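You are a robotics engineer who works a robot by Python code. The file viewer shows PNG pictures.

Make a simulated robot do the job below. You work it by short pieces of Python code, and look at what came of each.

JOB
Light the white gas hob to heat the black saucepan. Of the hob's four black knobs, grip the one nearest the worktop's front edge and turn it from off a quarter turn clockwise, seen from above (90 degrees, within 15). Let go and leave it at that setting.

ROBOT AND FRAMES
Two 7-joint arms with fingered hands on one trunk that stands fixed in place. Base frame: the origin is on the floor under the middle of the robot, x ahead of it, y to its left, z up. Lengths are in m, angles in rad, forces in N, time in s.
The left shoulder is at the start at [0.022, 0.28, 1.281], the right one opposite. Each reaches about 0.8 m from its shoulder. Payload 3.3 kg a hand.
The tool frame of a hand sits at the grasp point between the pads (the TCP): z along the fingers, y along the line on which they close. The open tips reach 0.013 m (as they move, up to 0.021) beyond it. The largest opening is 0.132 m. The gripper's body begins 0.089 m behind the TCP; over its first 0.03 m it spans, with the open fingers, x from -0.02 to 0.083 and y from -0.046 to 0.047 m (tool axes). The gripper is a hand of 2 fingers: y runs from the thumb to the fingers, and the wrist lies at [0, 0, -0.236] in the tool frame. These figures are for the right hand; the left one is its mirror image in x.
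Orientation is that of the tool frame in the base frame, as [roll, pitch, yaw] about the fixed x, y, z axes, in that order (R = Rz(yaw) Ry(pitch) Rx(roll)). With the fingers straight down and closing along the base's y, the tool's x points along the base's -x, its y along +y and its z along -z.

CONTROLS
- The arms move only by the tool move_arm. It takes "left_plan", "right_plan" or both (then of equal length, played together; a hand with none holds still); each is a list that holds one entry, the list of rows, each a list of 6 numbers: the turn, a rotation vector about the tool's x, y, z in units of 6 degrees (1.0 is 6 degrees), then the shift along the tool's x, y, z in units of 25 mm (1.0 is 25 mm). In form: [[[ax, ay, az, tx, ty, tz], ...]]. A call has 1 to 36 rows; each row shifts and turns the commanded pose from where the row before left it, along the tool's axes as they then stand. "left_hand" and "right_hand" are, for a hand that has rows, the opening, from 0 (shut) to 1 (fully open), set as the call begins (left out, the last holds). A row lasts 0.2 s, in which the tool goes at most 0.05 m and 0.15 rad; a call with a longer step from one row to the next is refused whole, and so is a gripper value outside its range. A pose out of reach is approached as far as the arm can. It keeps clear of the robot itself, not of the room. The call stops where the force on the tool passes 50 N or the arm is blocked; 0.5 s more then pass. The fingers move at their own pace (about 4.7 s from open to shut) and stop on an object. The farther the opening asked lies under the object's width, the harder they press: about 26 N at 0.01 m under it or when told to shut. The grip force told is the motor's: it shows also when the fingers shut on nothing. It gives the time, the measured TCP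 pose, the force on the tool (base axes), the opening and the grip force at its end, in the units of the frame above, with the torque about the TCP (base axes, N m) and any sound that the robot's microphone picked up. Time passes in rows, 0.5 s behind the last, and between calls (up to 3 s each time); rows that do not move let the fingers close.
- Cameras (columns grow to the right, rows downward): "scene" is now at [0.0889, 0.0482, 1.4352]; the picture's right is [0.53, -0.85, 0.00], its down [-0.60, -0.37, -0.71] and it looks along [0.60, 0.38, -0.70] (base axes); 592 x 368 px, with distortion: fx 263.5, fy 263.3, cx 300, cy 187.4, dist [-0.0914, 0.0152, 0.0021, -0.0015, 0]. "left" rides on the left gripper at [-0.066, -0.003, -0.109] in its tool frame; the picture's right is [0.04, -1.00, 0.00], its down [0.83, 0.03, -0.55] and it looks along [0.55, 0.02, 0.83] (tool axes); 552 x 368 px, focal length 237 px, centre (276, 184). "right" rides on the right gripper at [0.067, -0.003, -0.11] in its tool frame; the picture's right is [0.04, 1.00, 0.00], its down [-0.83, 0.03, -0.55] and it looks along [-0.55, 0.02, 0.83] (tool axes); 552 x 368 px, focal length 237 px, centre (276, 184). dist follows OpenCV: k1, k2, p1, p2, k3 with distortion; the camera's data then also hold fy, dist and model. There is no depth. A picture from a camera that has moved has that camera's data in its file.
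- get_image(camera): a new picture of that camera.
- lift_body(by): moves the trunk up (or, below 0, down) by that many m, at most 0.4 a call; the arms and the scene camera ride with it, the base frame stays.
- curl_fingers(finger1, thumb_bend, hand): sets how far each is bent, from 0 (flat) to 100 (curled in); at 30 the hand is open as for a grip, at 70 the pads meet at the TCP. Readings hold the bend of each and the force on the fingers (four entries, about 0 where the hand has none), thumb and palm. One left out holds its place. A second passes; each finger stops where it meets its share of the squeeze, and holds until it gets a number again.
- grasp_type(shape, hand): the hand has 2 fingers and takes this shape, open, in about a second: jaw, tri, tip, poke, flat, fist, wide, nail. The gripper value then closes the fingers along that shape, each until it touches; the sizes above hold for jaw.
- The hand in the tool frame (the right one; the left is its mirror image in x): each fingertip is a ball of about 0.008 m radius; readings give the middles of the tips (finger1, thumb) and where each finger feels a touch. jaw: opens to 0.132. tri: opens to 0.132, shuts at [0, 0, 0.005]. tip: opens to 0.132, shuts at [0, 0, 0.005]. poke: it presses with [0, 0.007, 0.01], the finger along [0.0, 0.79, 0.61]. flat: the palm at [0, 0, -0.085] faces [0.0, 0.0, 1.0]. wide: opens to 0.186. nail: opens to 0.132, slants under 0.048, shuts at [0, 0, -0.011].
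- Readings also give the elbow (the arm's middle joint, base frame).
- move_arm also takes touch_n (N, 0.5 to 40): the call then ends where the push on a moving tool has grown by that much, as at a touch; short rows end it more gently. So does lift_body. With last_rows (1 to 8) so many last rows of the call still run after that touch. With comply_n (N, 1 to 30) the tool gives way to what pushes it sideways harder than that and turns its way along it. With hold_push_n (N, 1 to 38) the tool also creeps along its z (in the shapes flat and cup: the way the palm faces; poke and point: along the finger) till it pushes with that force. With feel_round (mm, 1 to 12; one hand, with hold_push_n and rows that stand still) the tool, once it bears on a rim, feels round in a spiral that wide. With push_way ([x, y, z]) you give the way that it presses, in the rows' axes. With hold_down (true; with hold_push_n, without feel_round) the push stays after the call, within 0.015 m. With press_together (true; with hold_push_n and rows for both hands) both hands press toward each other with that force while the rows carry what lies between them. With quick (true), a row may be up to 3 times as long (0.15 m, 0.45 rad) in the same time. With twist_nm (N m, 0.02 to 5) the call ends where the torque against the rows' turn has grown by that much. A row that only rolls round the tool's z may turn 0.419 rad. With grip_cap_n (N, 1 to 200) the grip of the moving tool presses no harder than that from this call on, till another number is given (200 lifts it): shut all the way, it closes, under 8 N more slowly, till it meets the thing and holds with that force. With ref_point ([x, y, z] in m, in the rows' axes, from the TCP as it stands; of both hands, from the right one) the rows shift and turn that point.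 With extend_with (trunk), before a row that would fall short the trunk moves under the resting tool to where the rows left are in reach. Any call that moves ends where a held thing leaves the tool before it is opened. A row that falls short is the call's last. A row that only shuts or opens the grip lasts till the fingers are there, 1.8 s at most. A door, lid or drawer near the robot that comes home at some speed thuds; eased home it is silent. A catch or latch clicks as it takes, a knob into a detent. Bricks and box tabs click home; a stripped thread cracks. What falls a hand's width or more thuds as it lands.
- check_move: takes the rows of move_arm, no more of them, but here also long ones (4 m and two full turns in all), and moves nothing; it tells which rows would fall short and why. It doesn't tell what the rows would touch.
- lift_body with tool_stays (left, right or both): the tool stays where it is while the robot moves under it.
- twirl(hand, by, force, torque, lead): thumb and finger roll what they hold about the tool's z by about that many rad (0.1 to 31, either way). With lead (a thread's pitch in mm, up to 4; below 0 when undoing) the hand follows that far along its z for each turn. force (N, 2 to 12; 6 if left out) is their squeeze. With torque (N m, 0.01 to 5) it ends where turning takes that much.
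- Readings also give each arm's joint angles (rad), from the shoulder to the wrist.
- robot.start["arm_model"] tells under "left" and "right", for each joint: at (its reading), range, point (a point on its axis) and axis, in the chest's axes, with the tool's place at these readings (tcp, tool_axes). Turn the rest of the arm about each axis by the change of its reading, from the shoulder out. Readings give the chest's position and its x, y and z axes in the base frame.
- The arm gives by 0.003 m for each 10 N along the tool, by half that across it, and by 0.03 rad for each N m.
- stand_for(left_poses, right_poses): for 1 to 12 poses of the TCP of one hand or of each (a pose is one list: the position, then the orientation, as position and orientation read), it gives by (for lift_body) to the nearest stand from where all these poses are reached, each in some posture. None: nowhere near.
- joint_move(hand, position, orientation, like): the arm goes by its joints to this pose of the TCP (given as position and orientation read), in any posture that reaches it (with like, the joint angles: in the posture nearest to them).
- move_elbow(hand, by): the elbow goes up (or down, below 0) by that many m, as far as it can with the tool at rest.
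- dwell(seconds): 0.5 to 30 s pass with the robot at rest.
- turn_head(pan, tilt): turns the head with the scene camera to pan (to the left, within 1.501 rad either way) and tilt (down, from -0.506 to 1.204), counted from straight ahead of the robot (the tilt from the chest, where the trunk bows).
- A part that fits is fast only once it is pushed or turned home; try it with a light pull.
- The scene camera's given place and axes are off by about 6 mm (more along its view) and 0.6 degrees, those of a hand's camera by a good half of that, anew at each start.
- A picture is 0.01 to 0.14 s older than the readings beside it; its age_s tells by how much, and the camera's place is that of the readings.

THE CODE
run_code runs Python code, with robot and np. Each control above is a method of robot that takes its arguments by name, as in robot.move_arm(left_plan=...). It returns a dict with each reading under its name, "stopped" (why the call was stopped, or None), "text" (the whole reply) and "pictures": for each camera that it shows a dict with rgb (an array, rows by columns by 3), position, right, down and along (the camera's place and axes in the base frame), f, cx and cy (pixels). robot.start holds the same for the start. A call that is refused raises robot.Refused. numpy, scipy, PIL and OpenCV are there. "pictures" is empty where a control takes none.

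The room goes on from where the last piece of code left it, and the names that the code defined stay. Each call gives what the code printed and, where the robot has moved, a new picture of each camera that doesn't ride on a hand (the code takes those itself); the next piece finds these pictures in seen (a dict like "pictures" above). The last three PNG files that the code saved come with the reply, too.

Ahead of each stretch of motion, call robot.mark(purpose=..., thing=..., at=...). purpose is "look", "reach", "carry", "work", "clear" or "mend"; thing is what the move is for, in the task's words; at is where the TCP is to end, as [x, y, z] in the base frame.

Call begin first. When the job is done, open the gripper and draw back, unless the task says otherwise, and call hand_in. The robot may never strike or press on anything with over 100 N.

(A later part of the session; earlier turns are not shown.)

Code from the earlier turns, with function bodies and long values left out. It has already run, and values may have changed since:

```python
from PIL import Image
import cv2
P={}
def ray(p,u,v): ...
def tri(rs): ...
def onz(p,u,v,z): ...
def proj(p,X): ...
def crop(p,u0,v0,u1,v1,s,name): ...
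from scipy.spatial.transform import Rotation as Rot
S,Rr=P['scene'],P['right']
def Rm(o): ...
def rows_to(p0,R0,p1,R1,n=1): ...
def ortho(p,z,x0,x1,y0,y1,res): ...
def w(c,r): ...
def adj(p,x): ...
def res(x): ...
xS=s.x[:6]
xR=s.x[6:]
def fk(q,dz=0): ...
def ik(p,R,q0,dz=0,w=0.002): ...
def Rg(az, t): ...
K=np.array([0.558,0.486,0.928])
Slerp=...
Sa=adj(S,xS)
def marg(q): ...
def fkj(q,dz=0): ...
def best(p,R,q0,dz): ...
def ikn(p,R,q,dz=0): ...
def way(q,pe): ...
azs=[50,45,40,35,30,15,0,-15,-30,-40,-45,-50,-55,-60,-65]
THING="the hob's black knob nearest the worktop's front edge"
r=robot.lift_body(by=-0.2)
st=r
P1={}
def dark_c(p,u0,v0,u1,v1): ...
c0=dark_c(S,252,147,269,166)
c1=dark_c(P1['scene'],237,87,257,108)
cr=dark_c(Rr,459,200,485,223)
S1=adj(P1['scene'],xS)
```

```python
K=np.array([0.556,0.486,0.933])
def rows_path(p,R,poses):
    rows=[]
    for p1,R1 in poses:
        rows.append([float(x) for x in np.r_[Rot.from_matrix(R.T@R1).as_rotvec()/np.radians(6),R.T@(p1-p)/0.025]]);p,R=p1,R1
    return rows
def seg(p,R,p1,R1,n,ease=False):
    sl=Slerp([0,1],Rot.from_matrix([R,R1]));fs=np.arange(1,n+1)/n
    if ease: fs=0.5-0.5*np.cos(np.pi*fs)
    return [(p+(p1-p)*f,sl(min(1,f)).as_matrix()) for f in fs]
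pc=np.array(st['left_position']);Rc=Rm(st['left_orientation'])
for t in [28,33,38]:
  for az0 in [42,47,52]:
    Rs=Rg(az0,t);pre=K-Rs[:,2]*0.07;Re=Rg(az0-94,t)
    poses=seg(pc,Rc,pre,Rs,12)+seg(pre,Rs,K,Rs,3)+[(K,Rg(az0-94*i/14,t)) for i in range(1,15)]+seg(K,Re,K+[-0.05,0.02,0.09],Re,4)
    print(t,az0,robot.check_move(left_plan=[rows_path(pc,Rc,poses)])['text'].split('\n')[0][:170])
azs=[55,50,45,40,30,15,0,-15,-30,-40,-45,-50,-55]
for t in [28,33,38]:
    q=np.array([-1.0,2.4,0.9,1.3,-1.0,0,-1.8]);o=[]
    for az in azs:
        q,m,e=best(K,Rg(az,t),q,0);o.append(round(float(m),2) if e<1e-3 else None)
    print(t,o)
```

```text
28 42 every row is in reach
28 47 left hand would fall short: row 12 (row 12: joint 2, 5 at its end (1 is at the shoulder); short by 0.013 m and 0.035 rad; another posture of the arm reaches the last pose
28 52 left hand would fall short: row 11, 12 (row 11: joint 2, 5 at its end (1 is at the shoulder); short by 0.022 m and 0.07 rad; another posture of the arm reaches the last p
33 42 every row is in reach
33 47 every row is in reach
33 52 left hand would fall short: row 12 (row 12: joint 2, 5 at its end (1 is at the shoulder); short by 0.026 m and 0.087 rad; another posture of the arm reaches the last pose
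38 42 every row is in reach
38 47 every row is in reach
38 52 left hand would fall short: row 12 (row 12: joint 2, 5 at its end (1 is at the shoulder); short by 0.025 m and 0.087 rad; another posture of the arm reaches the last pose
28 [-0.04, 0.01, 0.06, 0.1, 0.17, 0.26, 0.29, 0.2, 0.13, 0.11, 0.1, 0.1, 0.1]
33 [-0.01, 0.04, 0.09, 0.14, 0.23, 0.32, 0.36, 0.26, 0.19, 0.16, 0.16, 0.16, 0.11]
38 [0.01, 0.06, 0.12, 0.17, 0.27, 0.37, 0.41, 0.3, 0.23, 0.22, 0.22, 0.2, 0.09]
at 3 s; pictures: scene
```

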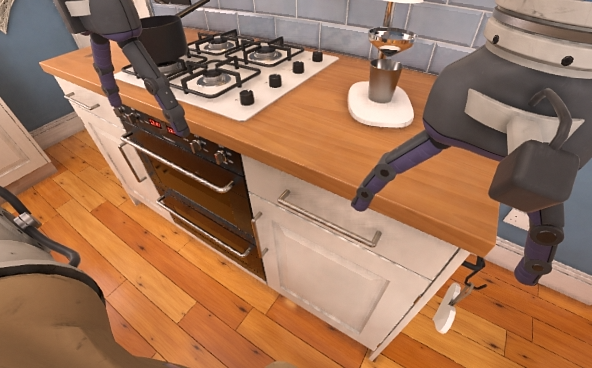

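```python
t=33;az0=42;Rs=Rg(az0,t);pre=K-Rs[:,2]*0.07
robot.mark(purpose="reach",thing=THING,at=[float(x) for x in pre])
r=robot.move_arm(left_plan=[rows_path(pc,Rc,seg(pc,Rc,pre,Rs,14,True))],left_hand=0.5);st=r
print('\n'.join(l for l in r['text'].split('\n') if not l.startswith('right')),r['stopped'])
P2={}
for c in ['scene','left']:
    p=robot.get_image(camera=c)['pictures'][c];P2[c]=p
    im=Image.fromarray(p['rgb']); im.resize((im.width*2,im.height*2),Image.LANCZOS).save(f'{c}2.png')
print(proj(P2['left'],K),P2['left']['position'])
```

```text
time: 7.0
left_position: [0.5269, 0.4593, 0.9934]
left_orientation: [3.14, 0.579, -2.41]
left_ft_force: [0.1, 0.7, 0.2]
left_wrist_torque: [0.0, -0.01, -0.05]
left_opening: 0.0662
left_grasp_force: 0.2
left_shape: jaw
left_bend: [50.0, 50.0]
left_finger forces: [0.0, 0.0, 0.1, 0.0, 0.0, 0.0]
left_fingertips: [[0.0004, 0.041, 0.0044], [0.0002, -0.0424, 0.0051]]
left_joint angles: [-0.625, 2.557, 0.728, 1.51, -1.281, 0.131, -1.682]
left_elbow: [0.2138, 0.4247, 1.2603]
left joints allow a turn about the tool's z of: [1.222, -4.712]
trunk travel left (down, up): [-0.362, 0.399]
chest position: [0.0184, 0.0022, 1.0814]
chest axes: [[0.9973, -0.0001, -0.0736], [0.0, 1.0, -0.0018], [0.0736, 0.0018, 0.9973]]
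head pan, tilt: [0.559, 0.777] None
[[276.704 127.914]] [0.526 0.455 1.121]
at 7 s; pictures: scene, scene2.png, left2.png
```

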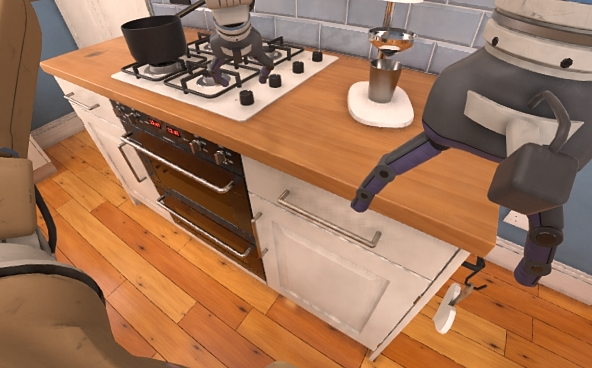

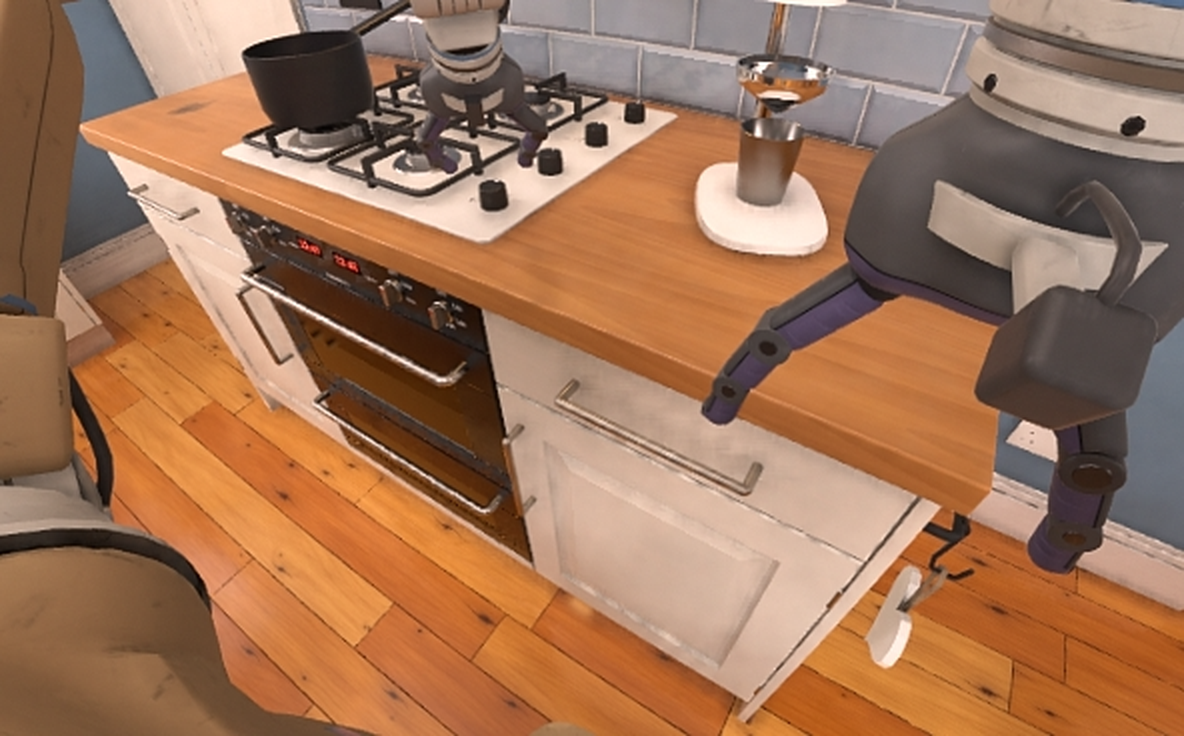

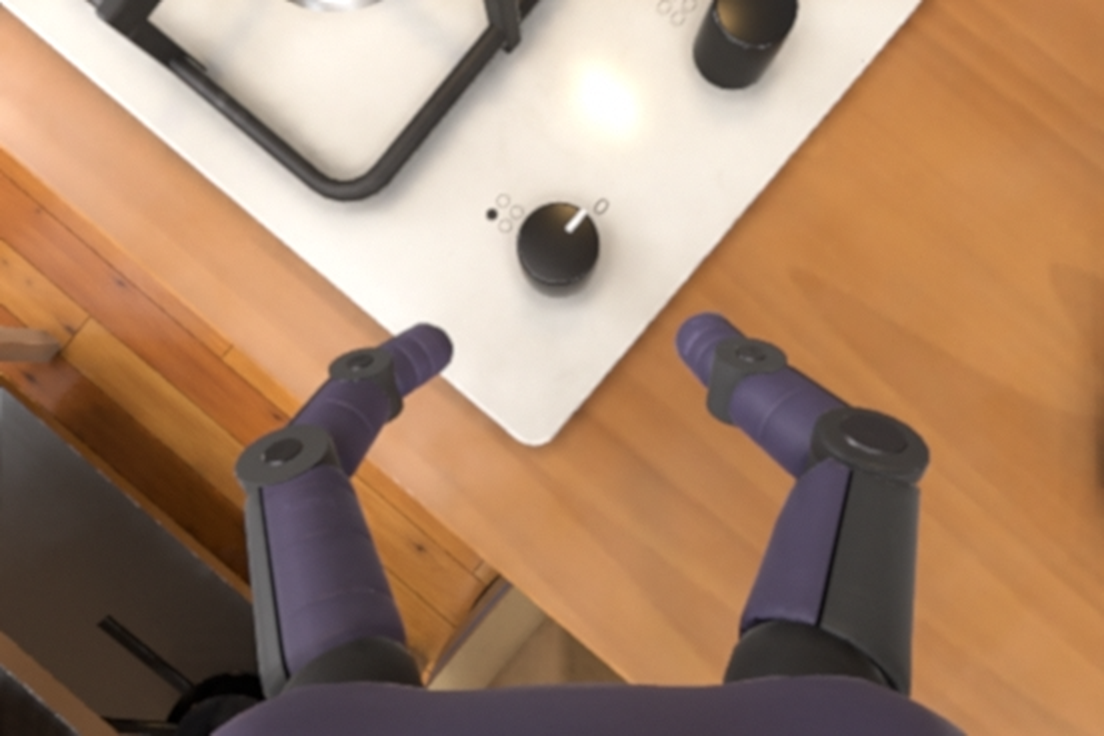

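```python
L2=P2['left'];S2=adj(P2['scene'],xS)
pc=np.array(st['left_position']);Rc=Rm(st['left_orientation'])
tips=np.array(st['left_fingertips'])@Rc.T+pc
print('tips',tips,proj(L2,tips),proj(S2,tips))
def show(p,box,s,ptsets,name):
    im=np.array(crop(p,*box,s,name))
    for pts_,col in ptsets:
        for u,v in proj(p,pts_): cv2.circle(im,(int((u+.5-box[0])*s),int((v+.5-box[1])*s)),2,col,-1)
    Image.fromarray(im).save(name)
X,e=tri([ray(L2,278.7,121.3),ray(S1,225+300/14-.5,70+320/14-.5),ray(Sa,238+308/14-.5,125+397/14-.5)]);print('top',X,e)
D,e=tri([ray(L2,245.3,106.8),ray(S1,225+153/14-.5,70+417/14-.5),ray(Sa,238+180/14-.5,125+446/14-.5)]);print('dot',D,e)
print('corner',tri([ray(L2,267.5,222.3),ray(S1,225+250/14-.5,70+708/14-.5),ray(Sa,238+262/14-.5,125+775/14-.5)]))
an=np.linspace(0,2*np.pi,36,endpoint=False)
def ring(c,z,r): return np.c_[c[0]+r*np.cos(an),c[1]+r*np.sin(an),np.full(36,z)]
sets=[(ring(X,X[2],0.0155),(0,255,0)),(ring(X,D[2],0.0165),(255,0,0)),(tips,(0,255,255))]
show(L2,(190,85,380,200),6,sets,'a.png');show(S2,(205,60,285,125),13,sets,'b.png')
```

```text
tips [[0.501 0.491 0.99 ]
 [0.557 0.43  0.989]] [[204.308 174.454]
 [353.915 168.443]] [[224.193  81.581]
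 [261.914  78.424]]
top [0.559 0.487 0.941] [0.0009, 0.0003, 0.0006]
dot [0.554 0.523 0.915] [0.0018, 0.0007, 0.0011]
corner (array([0.488, 0.444, 0.911]), [0.0028, 0.0017, 0.0039])
at 7 s; pictures: a.png, b.png
```

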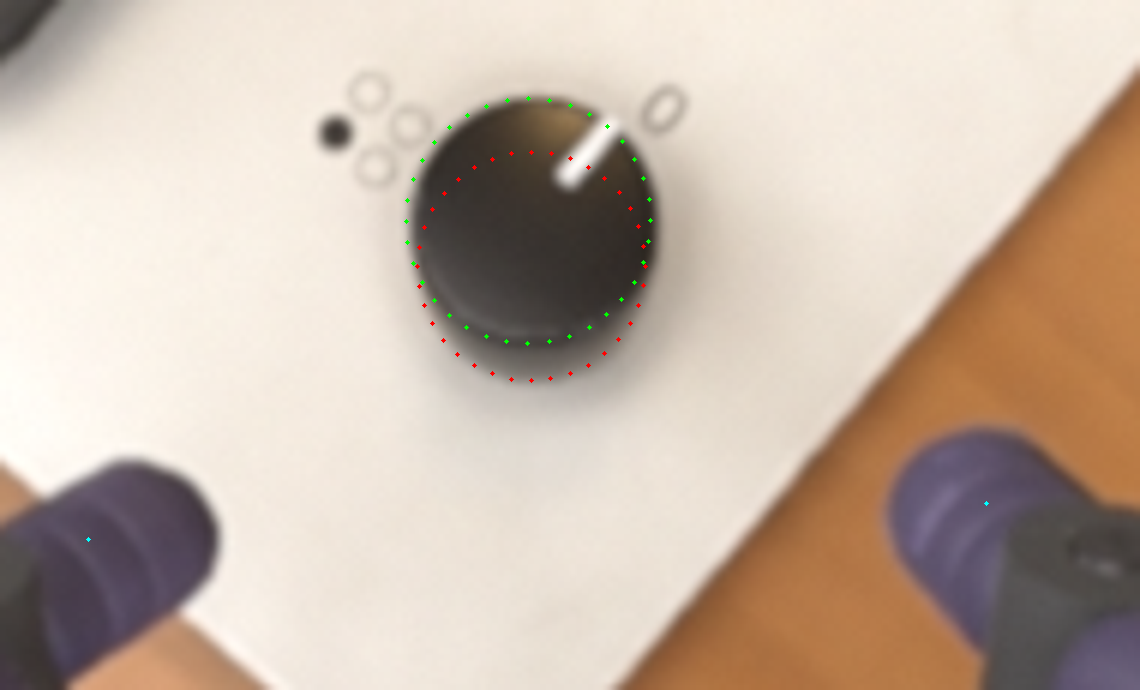

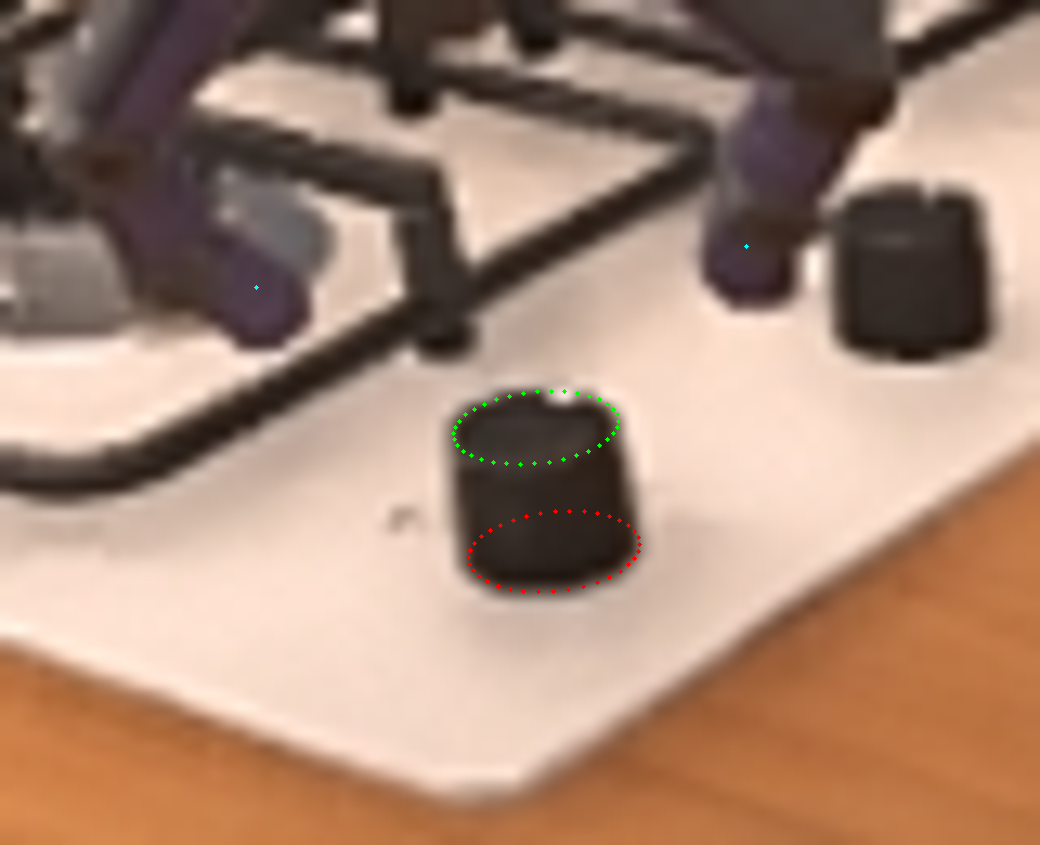

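```python
A=np.array([0.558,0.488,0.931])
G=A-Rs@np.array([0.0003,-0.0007,0.0047])
robot.mark(purpose="reach",thing=THING,at=[float(x) for x in G])
r=robot.move_arm(left_plan=[rows_path(pc,Rc,seg(pc,Rc,G,Rs,7,True))],left_hand=0.37);st=r
def rep(r): print('\n'.join(l for l in r['text'].split('\n') if not l.startswith(('right','head','trunk','chest'))),r['stopped'])
rep(r)
P3={c:robot.get_image(camera=c)['pictures'][c] for c in ['scene','left']}
pc=np.array(st['left_position']);Rc=Rm(st['left_orientation'])
tips=np.array(st['left_fingertips'])@Rc.T+pc;print(G,tips.mean(0))
sets=[(ring(X,X[2],0.0155),(0,255,0)),(tips,(0,255,255))]
show(P3['left'],(190,115,380,230),6,sets,'a.png');show(adj(P3['scene'],xS),(205,60,285,125),13,sets,'b.png')
```

```text
time: 8.7
left_position: [0.5553, 0.4884, 0.933]
left_orientation: [3.139, 0.578, -2.409]
left_ft_force: [0.3, -0.5, 0.8]
left_wrist_torque: [0.03, -0.03, -0.04]
left_opening: 0.0473
left_grasp_force: 0.1
left_shape: jaw
left_bend: [56.0, 55.0]
left_finger forces: [0.0, 0.0, 0.1, 0.0, 0.0, 0.0]
left_fingertips: [[-0.0001, 0.0323, 0.0051], [0.0001, -0.0325, 0.0049]]
left_joint angles: [-0.782, 2.541, 0.661, 1.396, -1.126, 0.068, -1.735]
left_elbow: [0.2389, 0.4317, 1.2246]
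left joints allow a turn about the tool's z of: [1.222, -4.887] None
[0.556 0.487 0.935] [0.557 0.49  0.929]
at 9 s; pictures: scene, a.png, b.png
```

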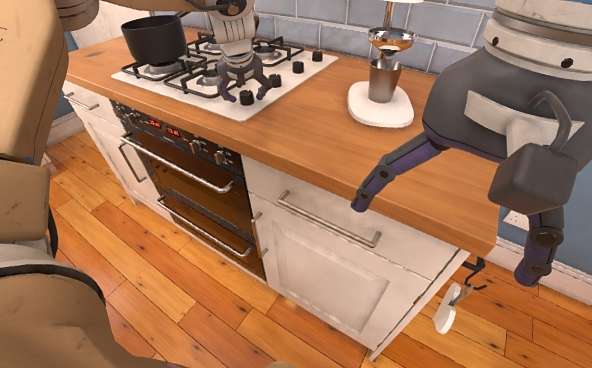

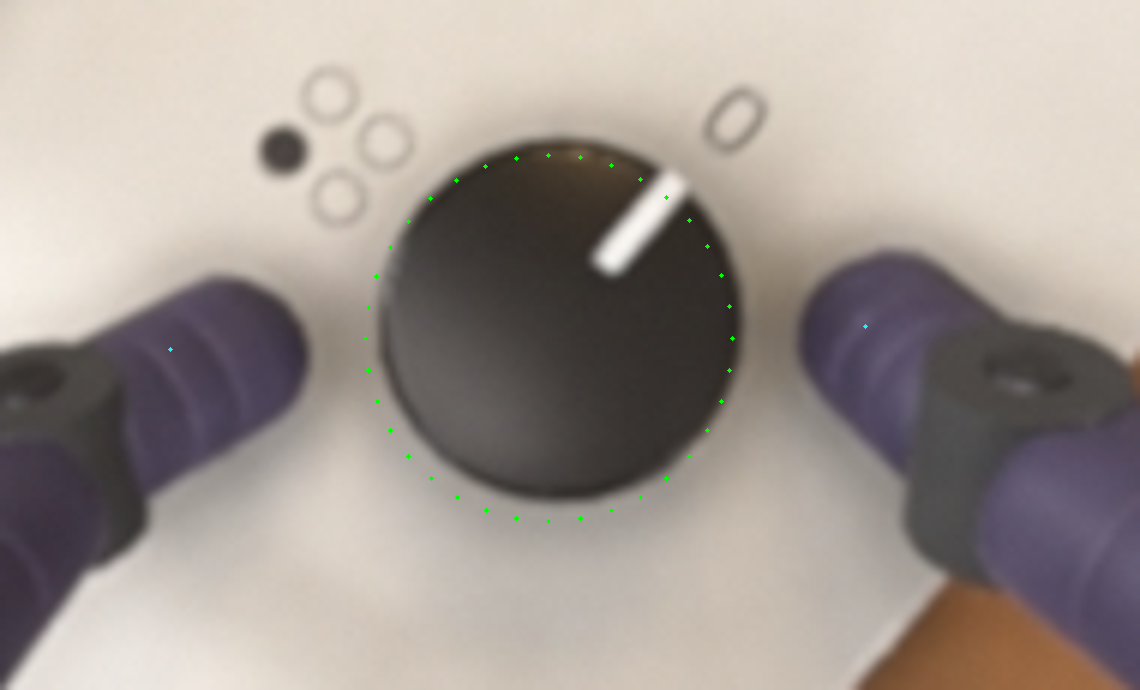

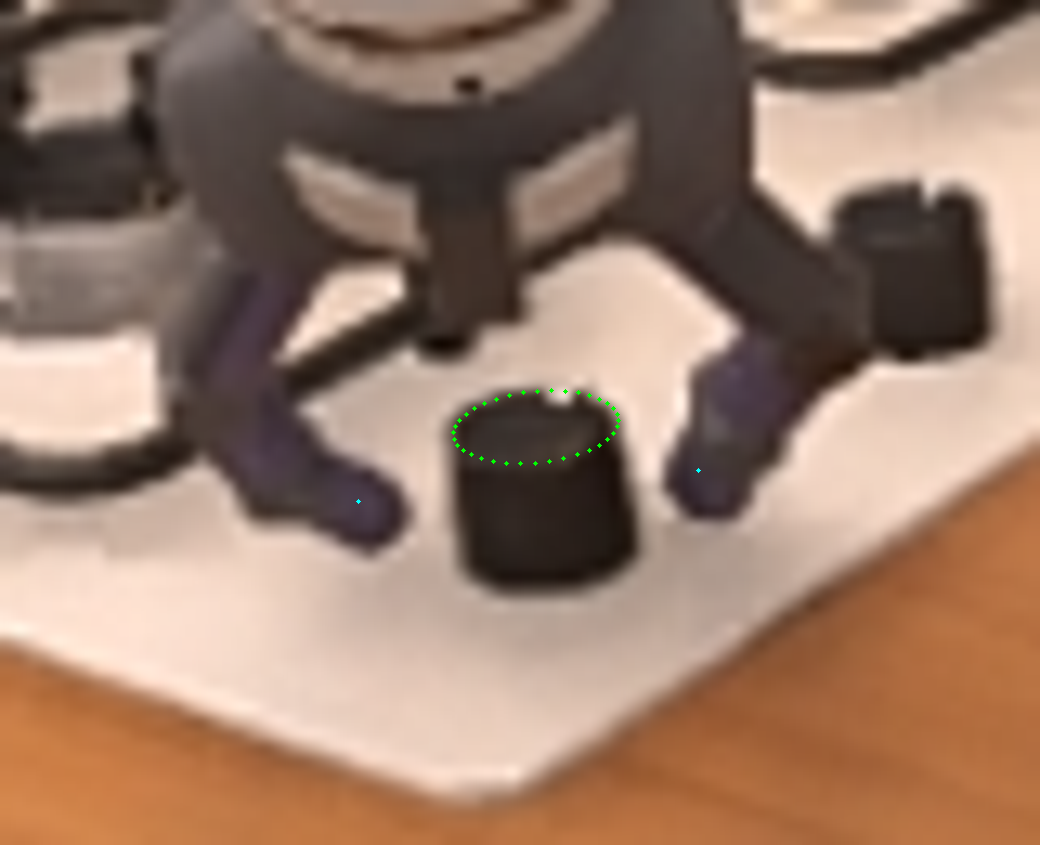

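```python
fw=np.array([np.cos(np.radians(az0)),np.sin(np.radians(az0)),0])
G2=pc+fw*0.0014-Rs[:,1]*0.0003+[0,0,0.0005]
robot.mark(purpose="reach",thing=THING,at=[float(x) for x in G2])
r=robot.move_arm(left_plan=[rows_path(pc,Rc,[(G2,Rc)]*4)],left_hand=0.15);st=r;rep(r)
P4={c:robot.get_image(camera=c)['pictures'][c] for c in ['scene','left']}
pc=np.array(st['left_position']);Rc=Rm(st['left_orientation'])
tips=np.array(st['left_fingertips'])@Rc.T+pc;print(G2,tips.mean(0))
sets=[(tips,(0,255,255))]
show(P4['left'],(190,115,380,230),6,sets,'a.png');show(adj(P4['scene'],xS),(205,60,285,125),13,sets,'b.png')
```

```text
time: 9.9
left_position: [0.5568, 0.487, 0.9348]
left_orientation: [3.138, 0.578, -2.413]
left_ft_force: [-0.2, -1.3, 0.5]
left_mean force: [-0.33, -0.93, 0.39]
left_wrist_torque: [0.02, -0.01, 0.0]
left_opening: 0.0301
left_grasp_force: 25.9
left_shape: jaw
left_bend: [62.0, 61.0]
left_finger forces: [21.3, 0.0, 0.1, 0.1, 22.5, 0.0]
left_fingertips: [[0.0003, 0.0221, 0.006], [0.0003, -0.0218, 0.004]]
left_touch: [[0.0005, 0.0171, 0.0051], [0.0006, -0.0174, 0.0043]]
left_joint angles: [-0.784, 2.543, 0.661, 1.389, -1.122, 0.072, -1.738]
left_elbow: [0.2349, 0.4291, 1.2273]
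left joints allow a turn about the tool's z of: [1.222, -4.887] None
[0.557 0.489 0.933] [0.559 0.489 0.93 ]
at 10 s; pictures: scene, a.png, b.png
```

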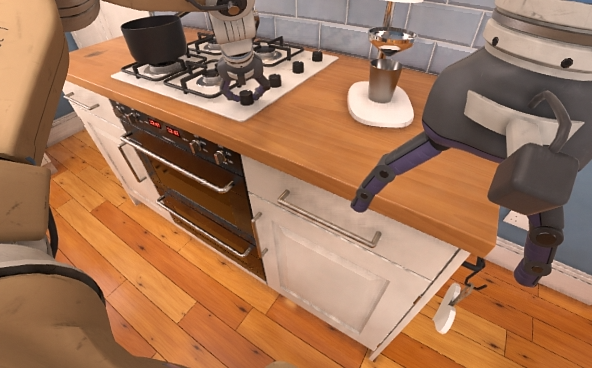

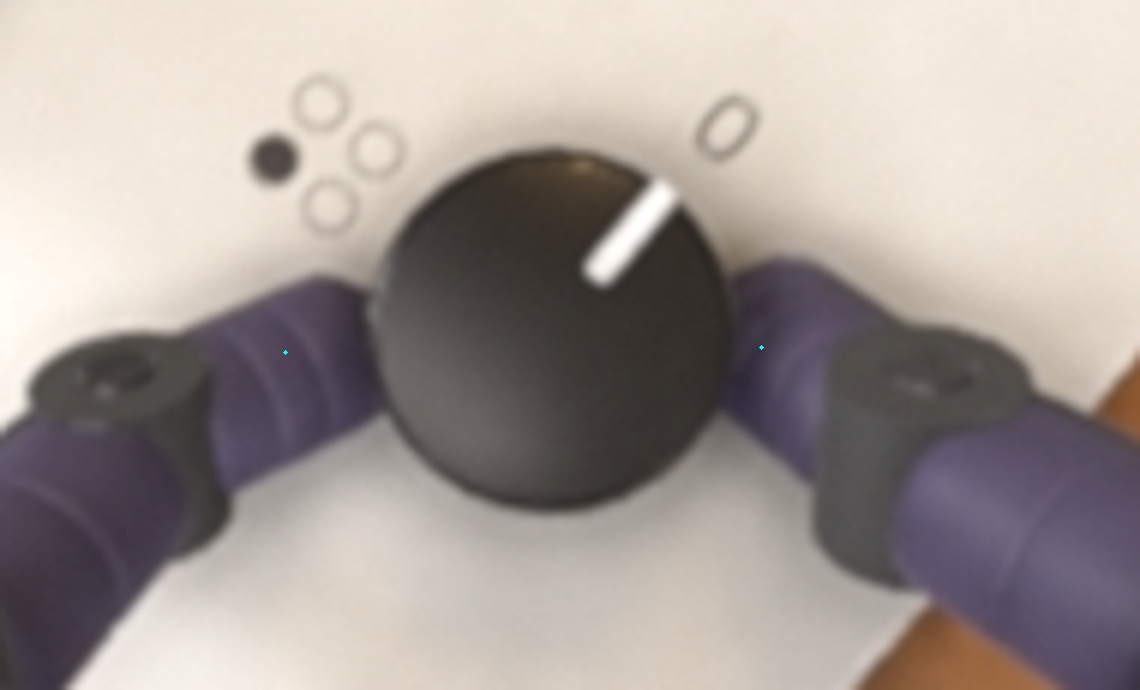

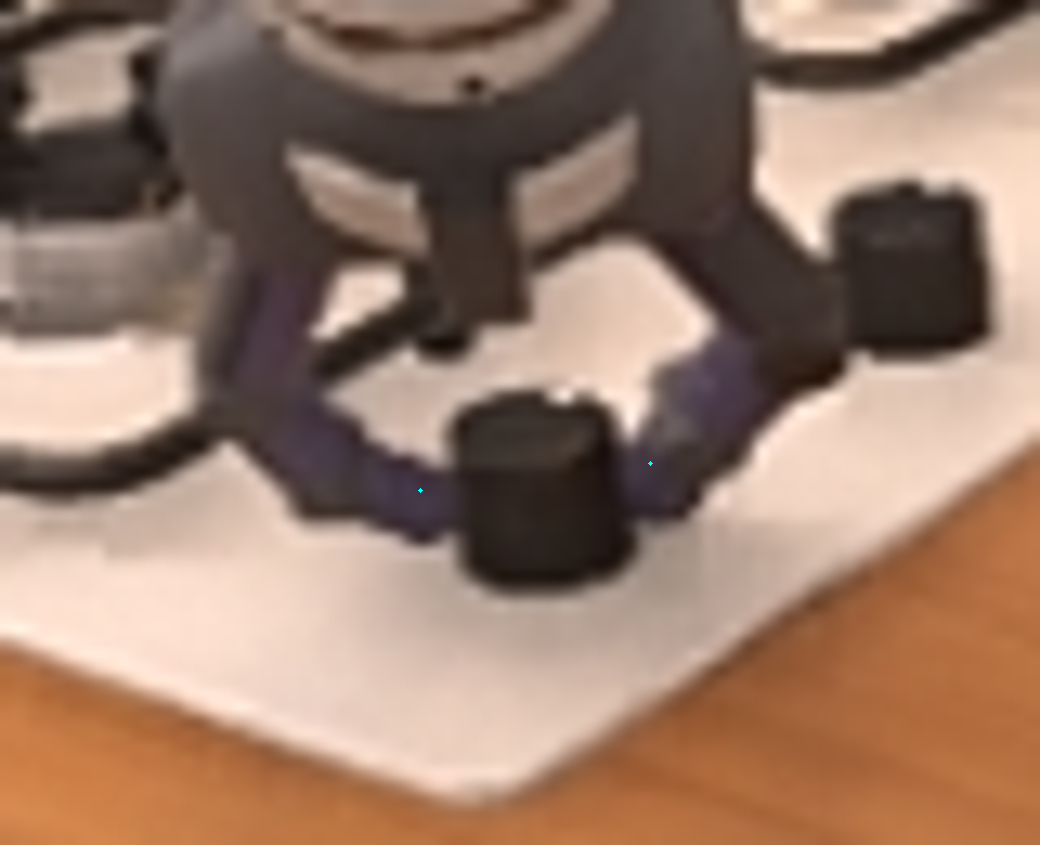

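```python
Ax=np.array(st['left_touch']).mean(0)@Rc.T+pc+fw*0.0004
def turn(p,R,deg,fs):
    o=[]
    for f in fs:
        Z=Rot.from_euler('z',deg*f,degrees=True).as_matrix();o.append((Ax+Z@(p-Ax),Z@R))
    return o
w_=np.r_[0.35,0.7,np.ones(14),0.7,0.35];poses=turn(pc,Rc,-90,np.cumsum(w_)/w_.sum())
rows=rows_path(pc,Rc,poses)
ck=robot.check_move(left_plan=[rows])['text'];print(Ax,ck)
if ck.startswith('every row'):
    robot.mark(purpose="work",thing=THING,at=[float(x) for x in poses[-1][0]])
    r=robot.move_arm(left_plan=[rows],twist_nm=0.5);st=r;rep(r)
    P5={c:robot.get_image(camera=c)['pictures'][c] for c in ['scene','left']}
    pc=np.array(st['left_position']);Rc=Rm(st['left_orientation'])
    crop(P5['left'],0,0,552,368,2,'a.png');crop(P5['scene'],100,0,340,135,5,'b.png')
```

```text
[0.559 0.489 0.931] every row is in reach
left fingertips at the last pose, as now bent (base frame): [[0.575, 0.504, 0.931], [0.542, 0.475, 0.931]]
time: 13.8
left_position: [0.5576, 0.4917, 0.9333]
left_orientation: [3.138, 0.576, 2.303]
left_ft_force: [0.3, 2.9, -0.5]
left_wrist_torque: [0.07, -0.04, 0.02]
left_opening: 0.0306
left_grasp_force: 26.2
left_shape: jaw
left_bend: [62.0, 61.0]
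left_finger forces: [25.0, 0.0, 0.1, 0.1, 22.1, 0.0]
left_fingertips: [[0.0003, 0.0221, 0.006], [0.0003, -0.0218, 0.004]]
left_touch: [[0.0005, 0.0178, 0.0059], [0.0001, -0.0165, 0.0041]]
left_joint angles: [-0.848, 2.389, 0.194, 0.883, -0.07, 1.129, -3.035]
left_elbow: [0.224, 0.4736, 1.1886]
left joints allow a turn about the tool's z of: [0.873, -6.283]
heard: click None
at 14 s; pictures: scene, a.png, b.png
```

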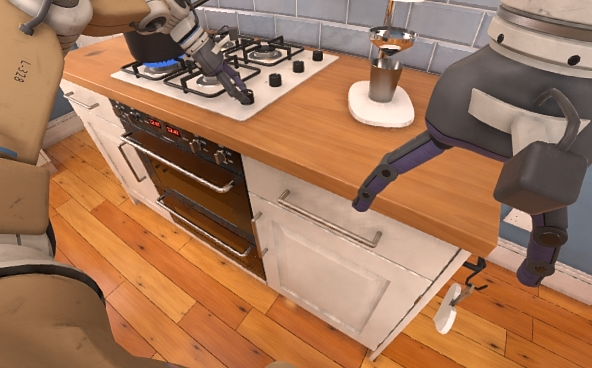

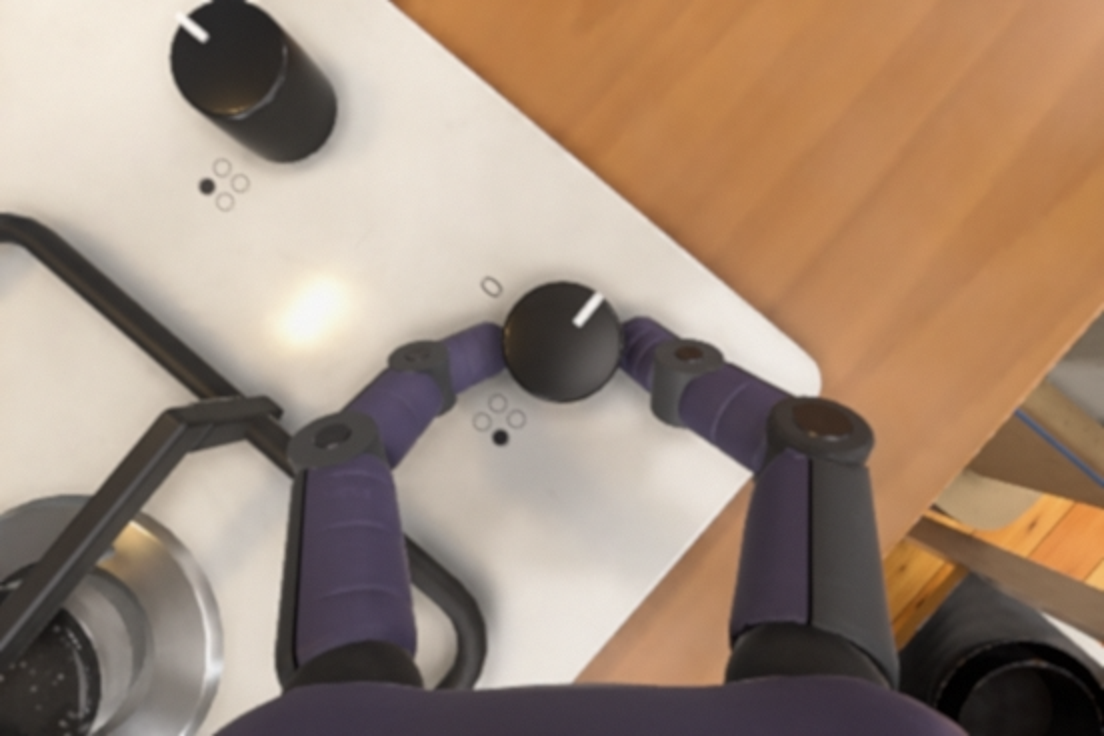

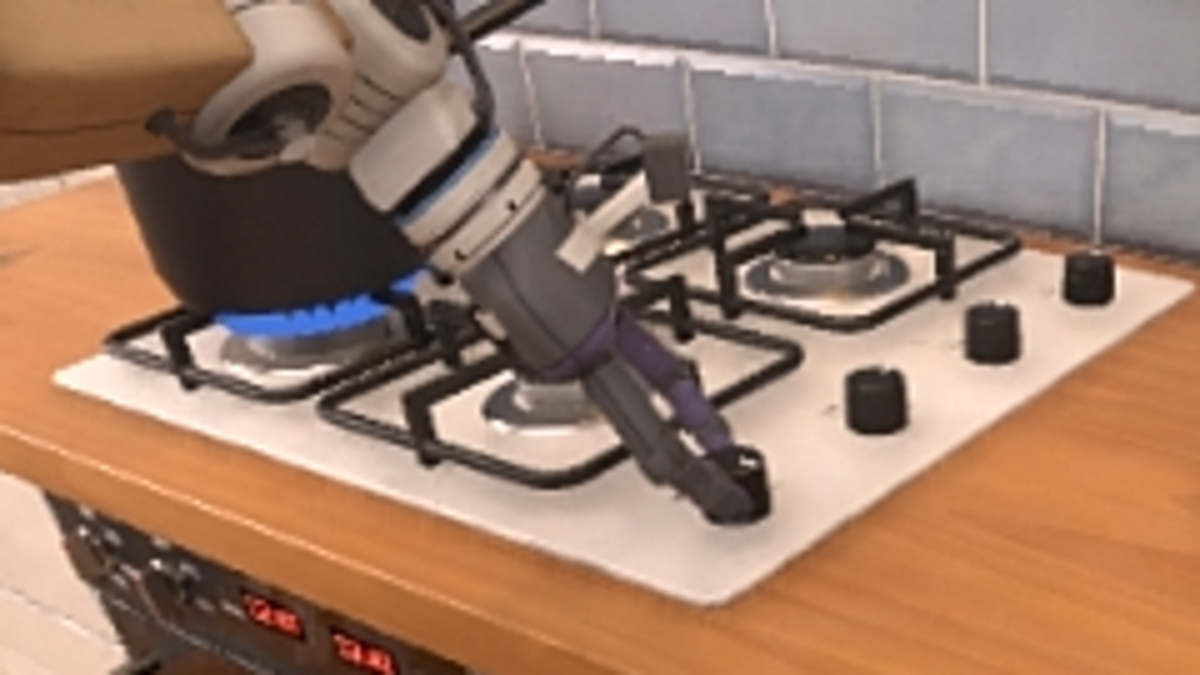

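```python
def pointer(p):
    im=ortho(p,0.941,0.529,0.589,0.458,0.518,0.0002);g=im.mean(2)
    m=(g<125).astype('u1');m=cv2.morphologyEx(m,cv2.MORPH_CLOSE,cv2.getStructuringElement(2,(35,35)))
    V,U=np.mgrid[:g.shape[0],:g.shape[1]]
    s_=(m>0)&(g>180)&(np.hypot(U-150,V-150)<85)
    n,l,stt,ce=cv2.connectedComponentsWithStats(s_.astype('u1'));s_=l==1+np.argmax(stt[1:,4])
    xy=np.c_[-V[s_],-U[s_]].astype(float);d=np.linalg.svd(xy-xy.mean(0),full_matrices=False)[2][0]
    if d@(xy.mean(0)+150)<0:d=-d
    return np.degrees(np.arctan2(d[1],d[0])),im
a0,i0=pointer(P3['left']);a1,i1=pointer(P5['left']);print('pointer',a0,a1)
E=np.array([0.42,0.43,1.07]);B=[pc,pc+[-0.01,0.01,0.08],E+[0.06,0.03,0],E]
fs=0.5-0.5*np.cos(np.pi*np.arange(1,13)/12)
poses=[(pc,Rc)]*4+[((1-f)**3*B[0]+3*f*(1-f)**2*B[1]+3*f*f*(1-f)*B[2]+f**3*B[3],Rc) for f in fs]
rows=rows_path(pc,Rc,poses);ck=robot.check_move(left_plan=[rows])['text'];print(ck)
if ck.startswith('every row') and abs(a1-a0+90)<7:
    robot.mark(purpose="clear",thing=THING,at=[float(x) for x in E])
    r=robot.move_arm(left_plan=[rows],left_hand=0.6);st=r;rep(r)
    P6={c:robot.get_image(camera=c)['pictures'][c] for c in ['scene','left']}
    crop(P6['left'],0,0,552,368,2,'a.png');crop(P6['scene'],100,0,340,135,5,'b.png')
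```

```text
pointer -0.6487965955559791 -89.54702014887336
every row is in reach
left fingertips at the last pose, as now bent (base frame): [[0.437, 0.443, 1.067], [0.404, 0.414, 1.068]]
time: 18.7
left_position: [0.4189, 0.4301, 1.072]
left_orientation: [-3.14, 0.584, 2.308]
left_ft_force: [0.0, -0.8, 1.0]
left_wrist_torque: [-0.02, -0.02, 0.03]
left_opening: 0.0789
left_grasp_force: 0.0
left_shape: jaw
left_bend: [46.0, 47.0]
left_finger forces: [0.1, 0.0, 0.0, 0.0, 0.1, 0.0]
left_fingertips: [[-0.0003, 0.0486, 0.0047], [0.0002, -0.0477, 0.0045]]
left_joint angles: [0.024, 2.564, -0.328, 1.62, 0.072, 1.086, -2.801]
left_elbow: [0.0729, 0.4465, 1.3175]
left joints allow a turn about the tool's z of: [0.175, -6.283] None
at 19 s; pictures: scene, a.png, b.png
```

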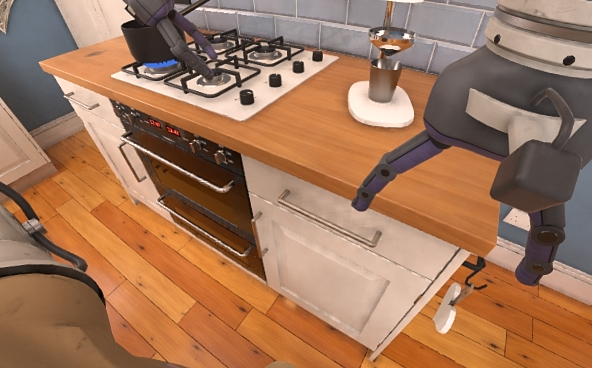

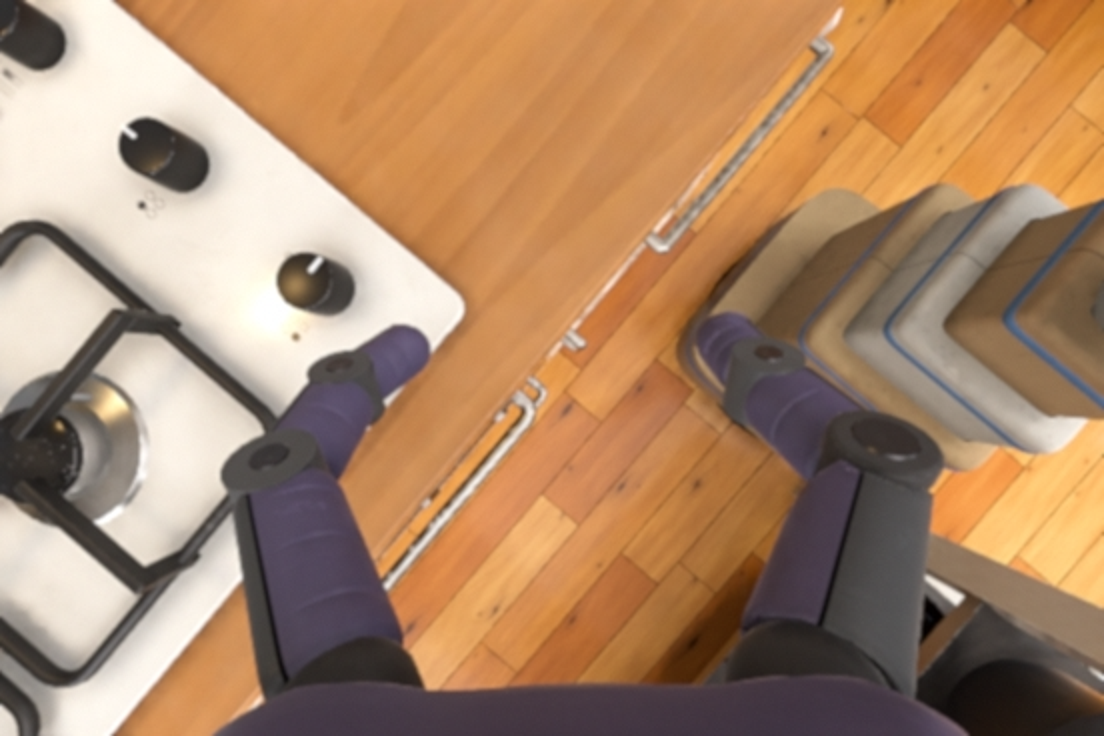

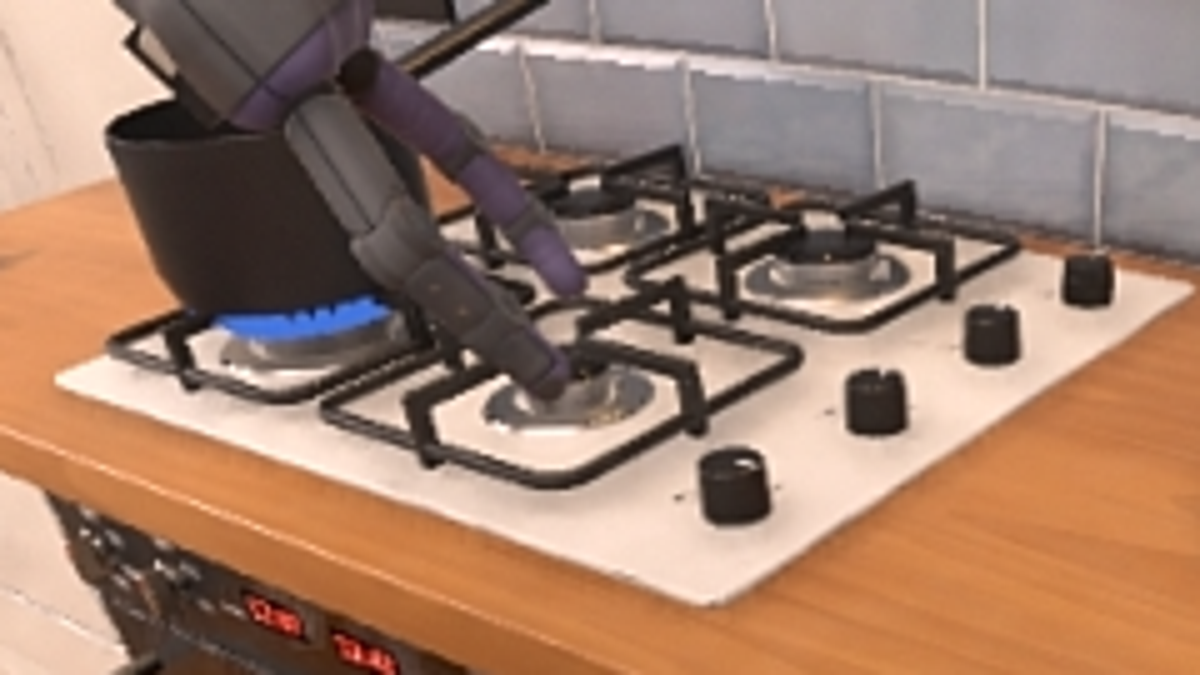

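Request:
hand_in()

```text
Handed in.
```

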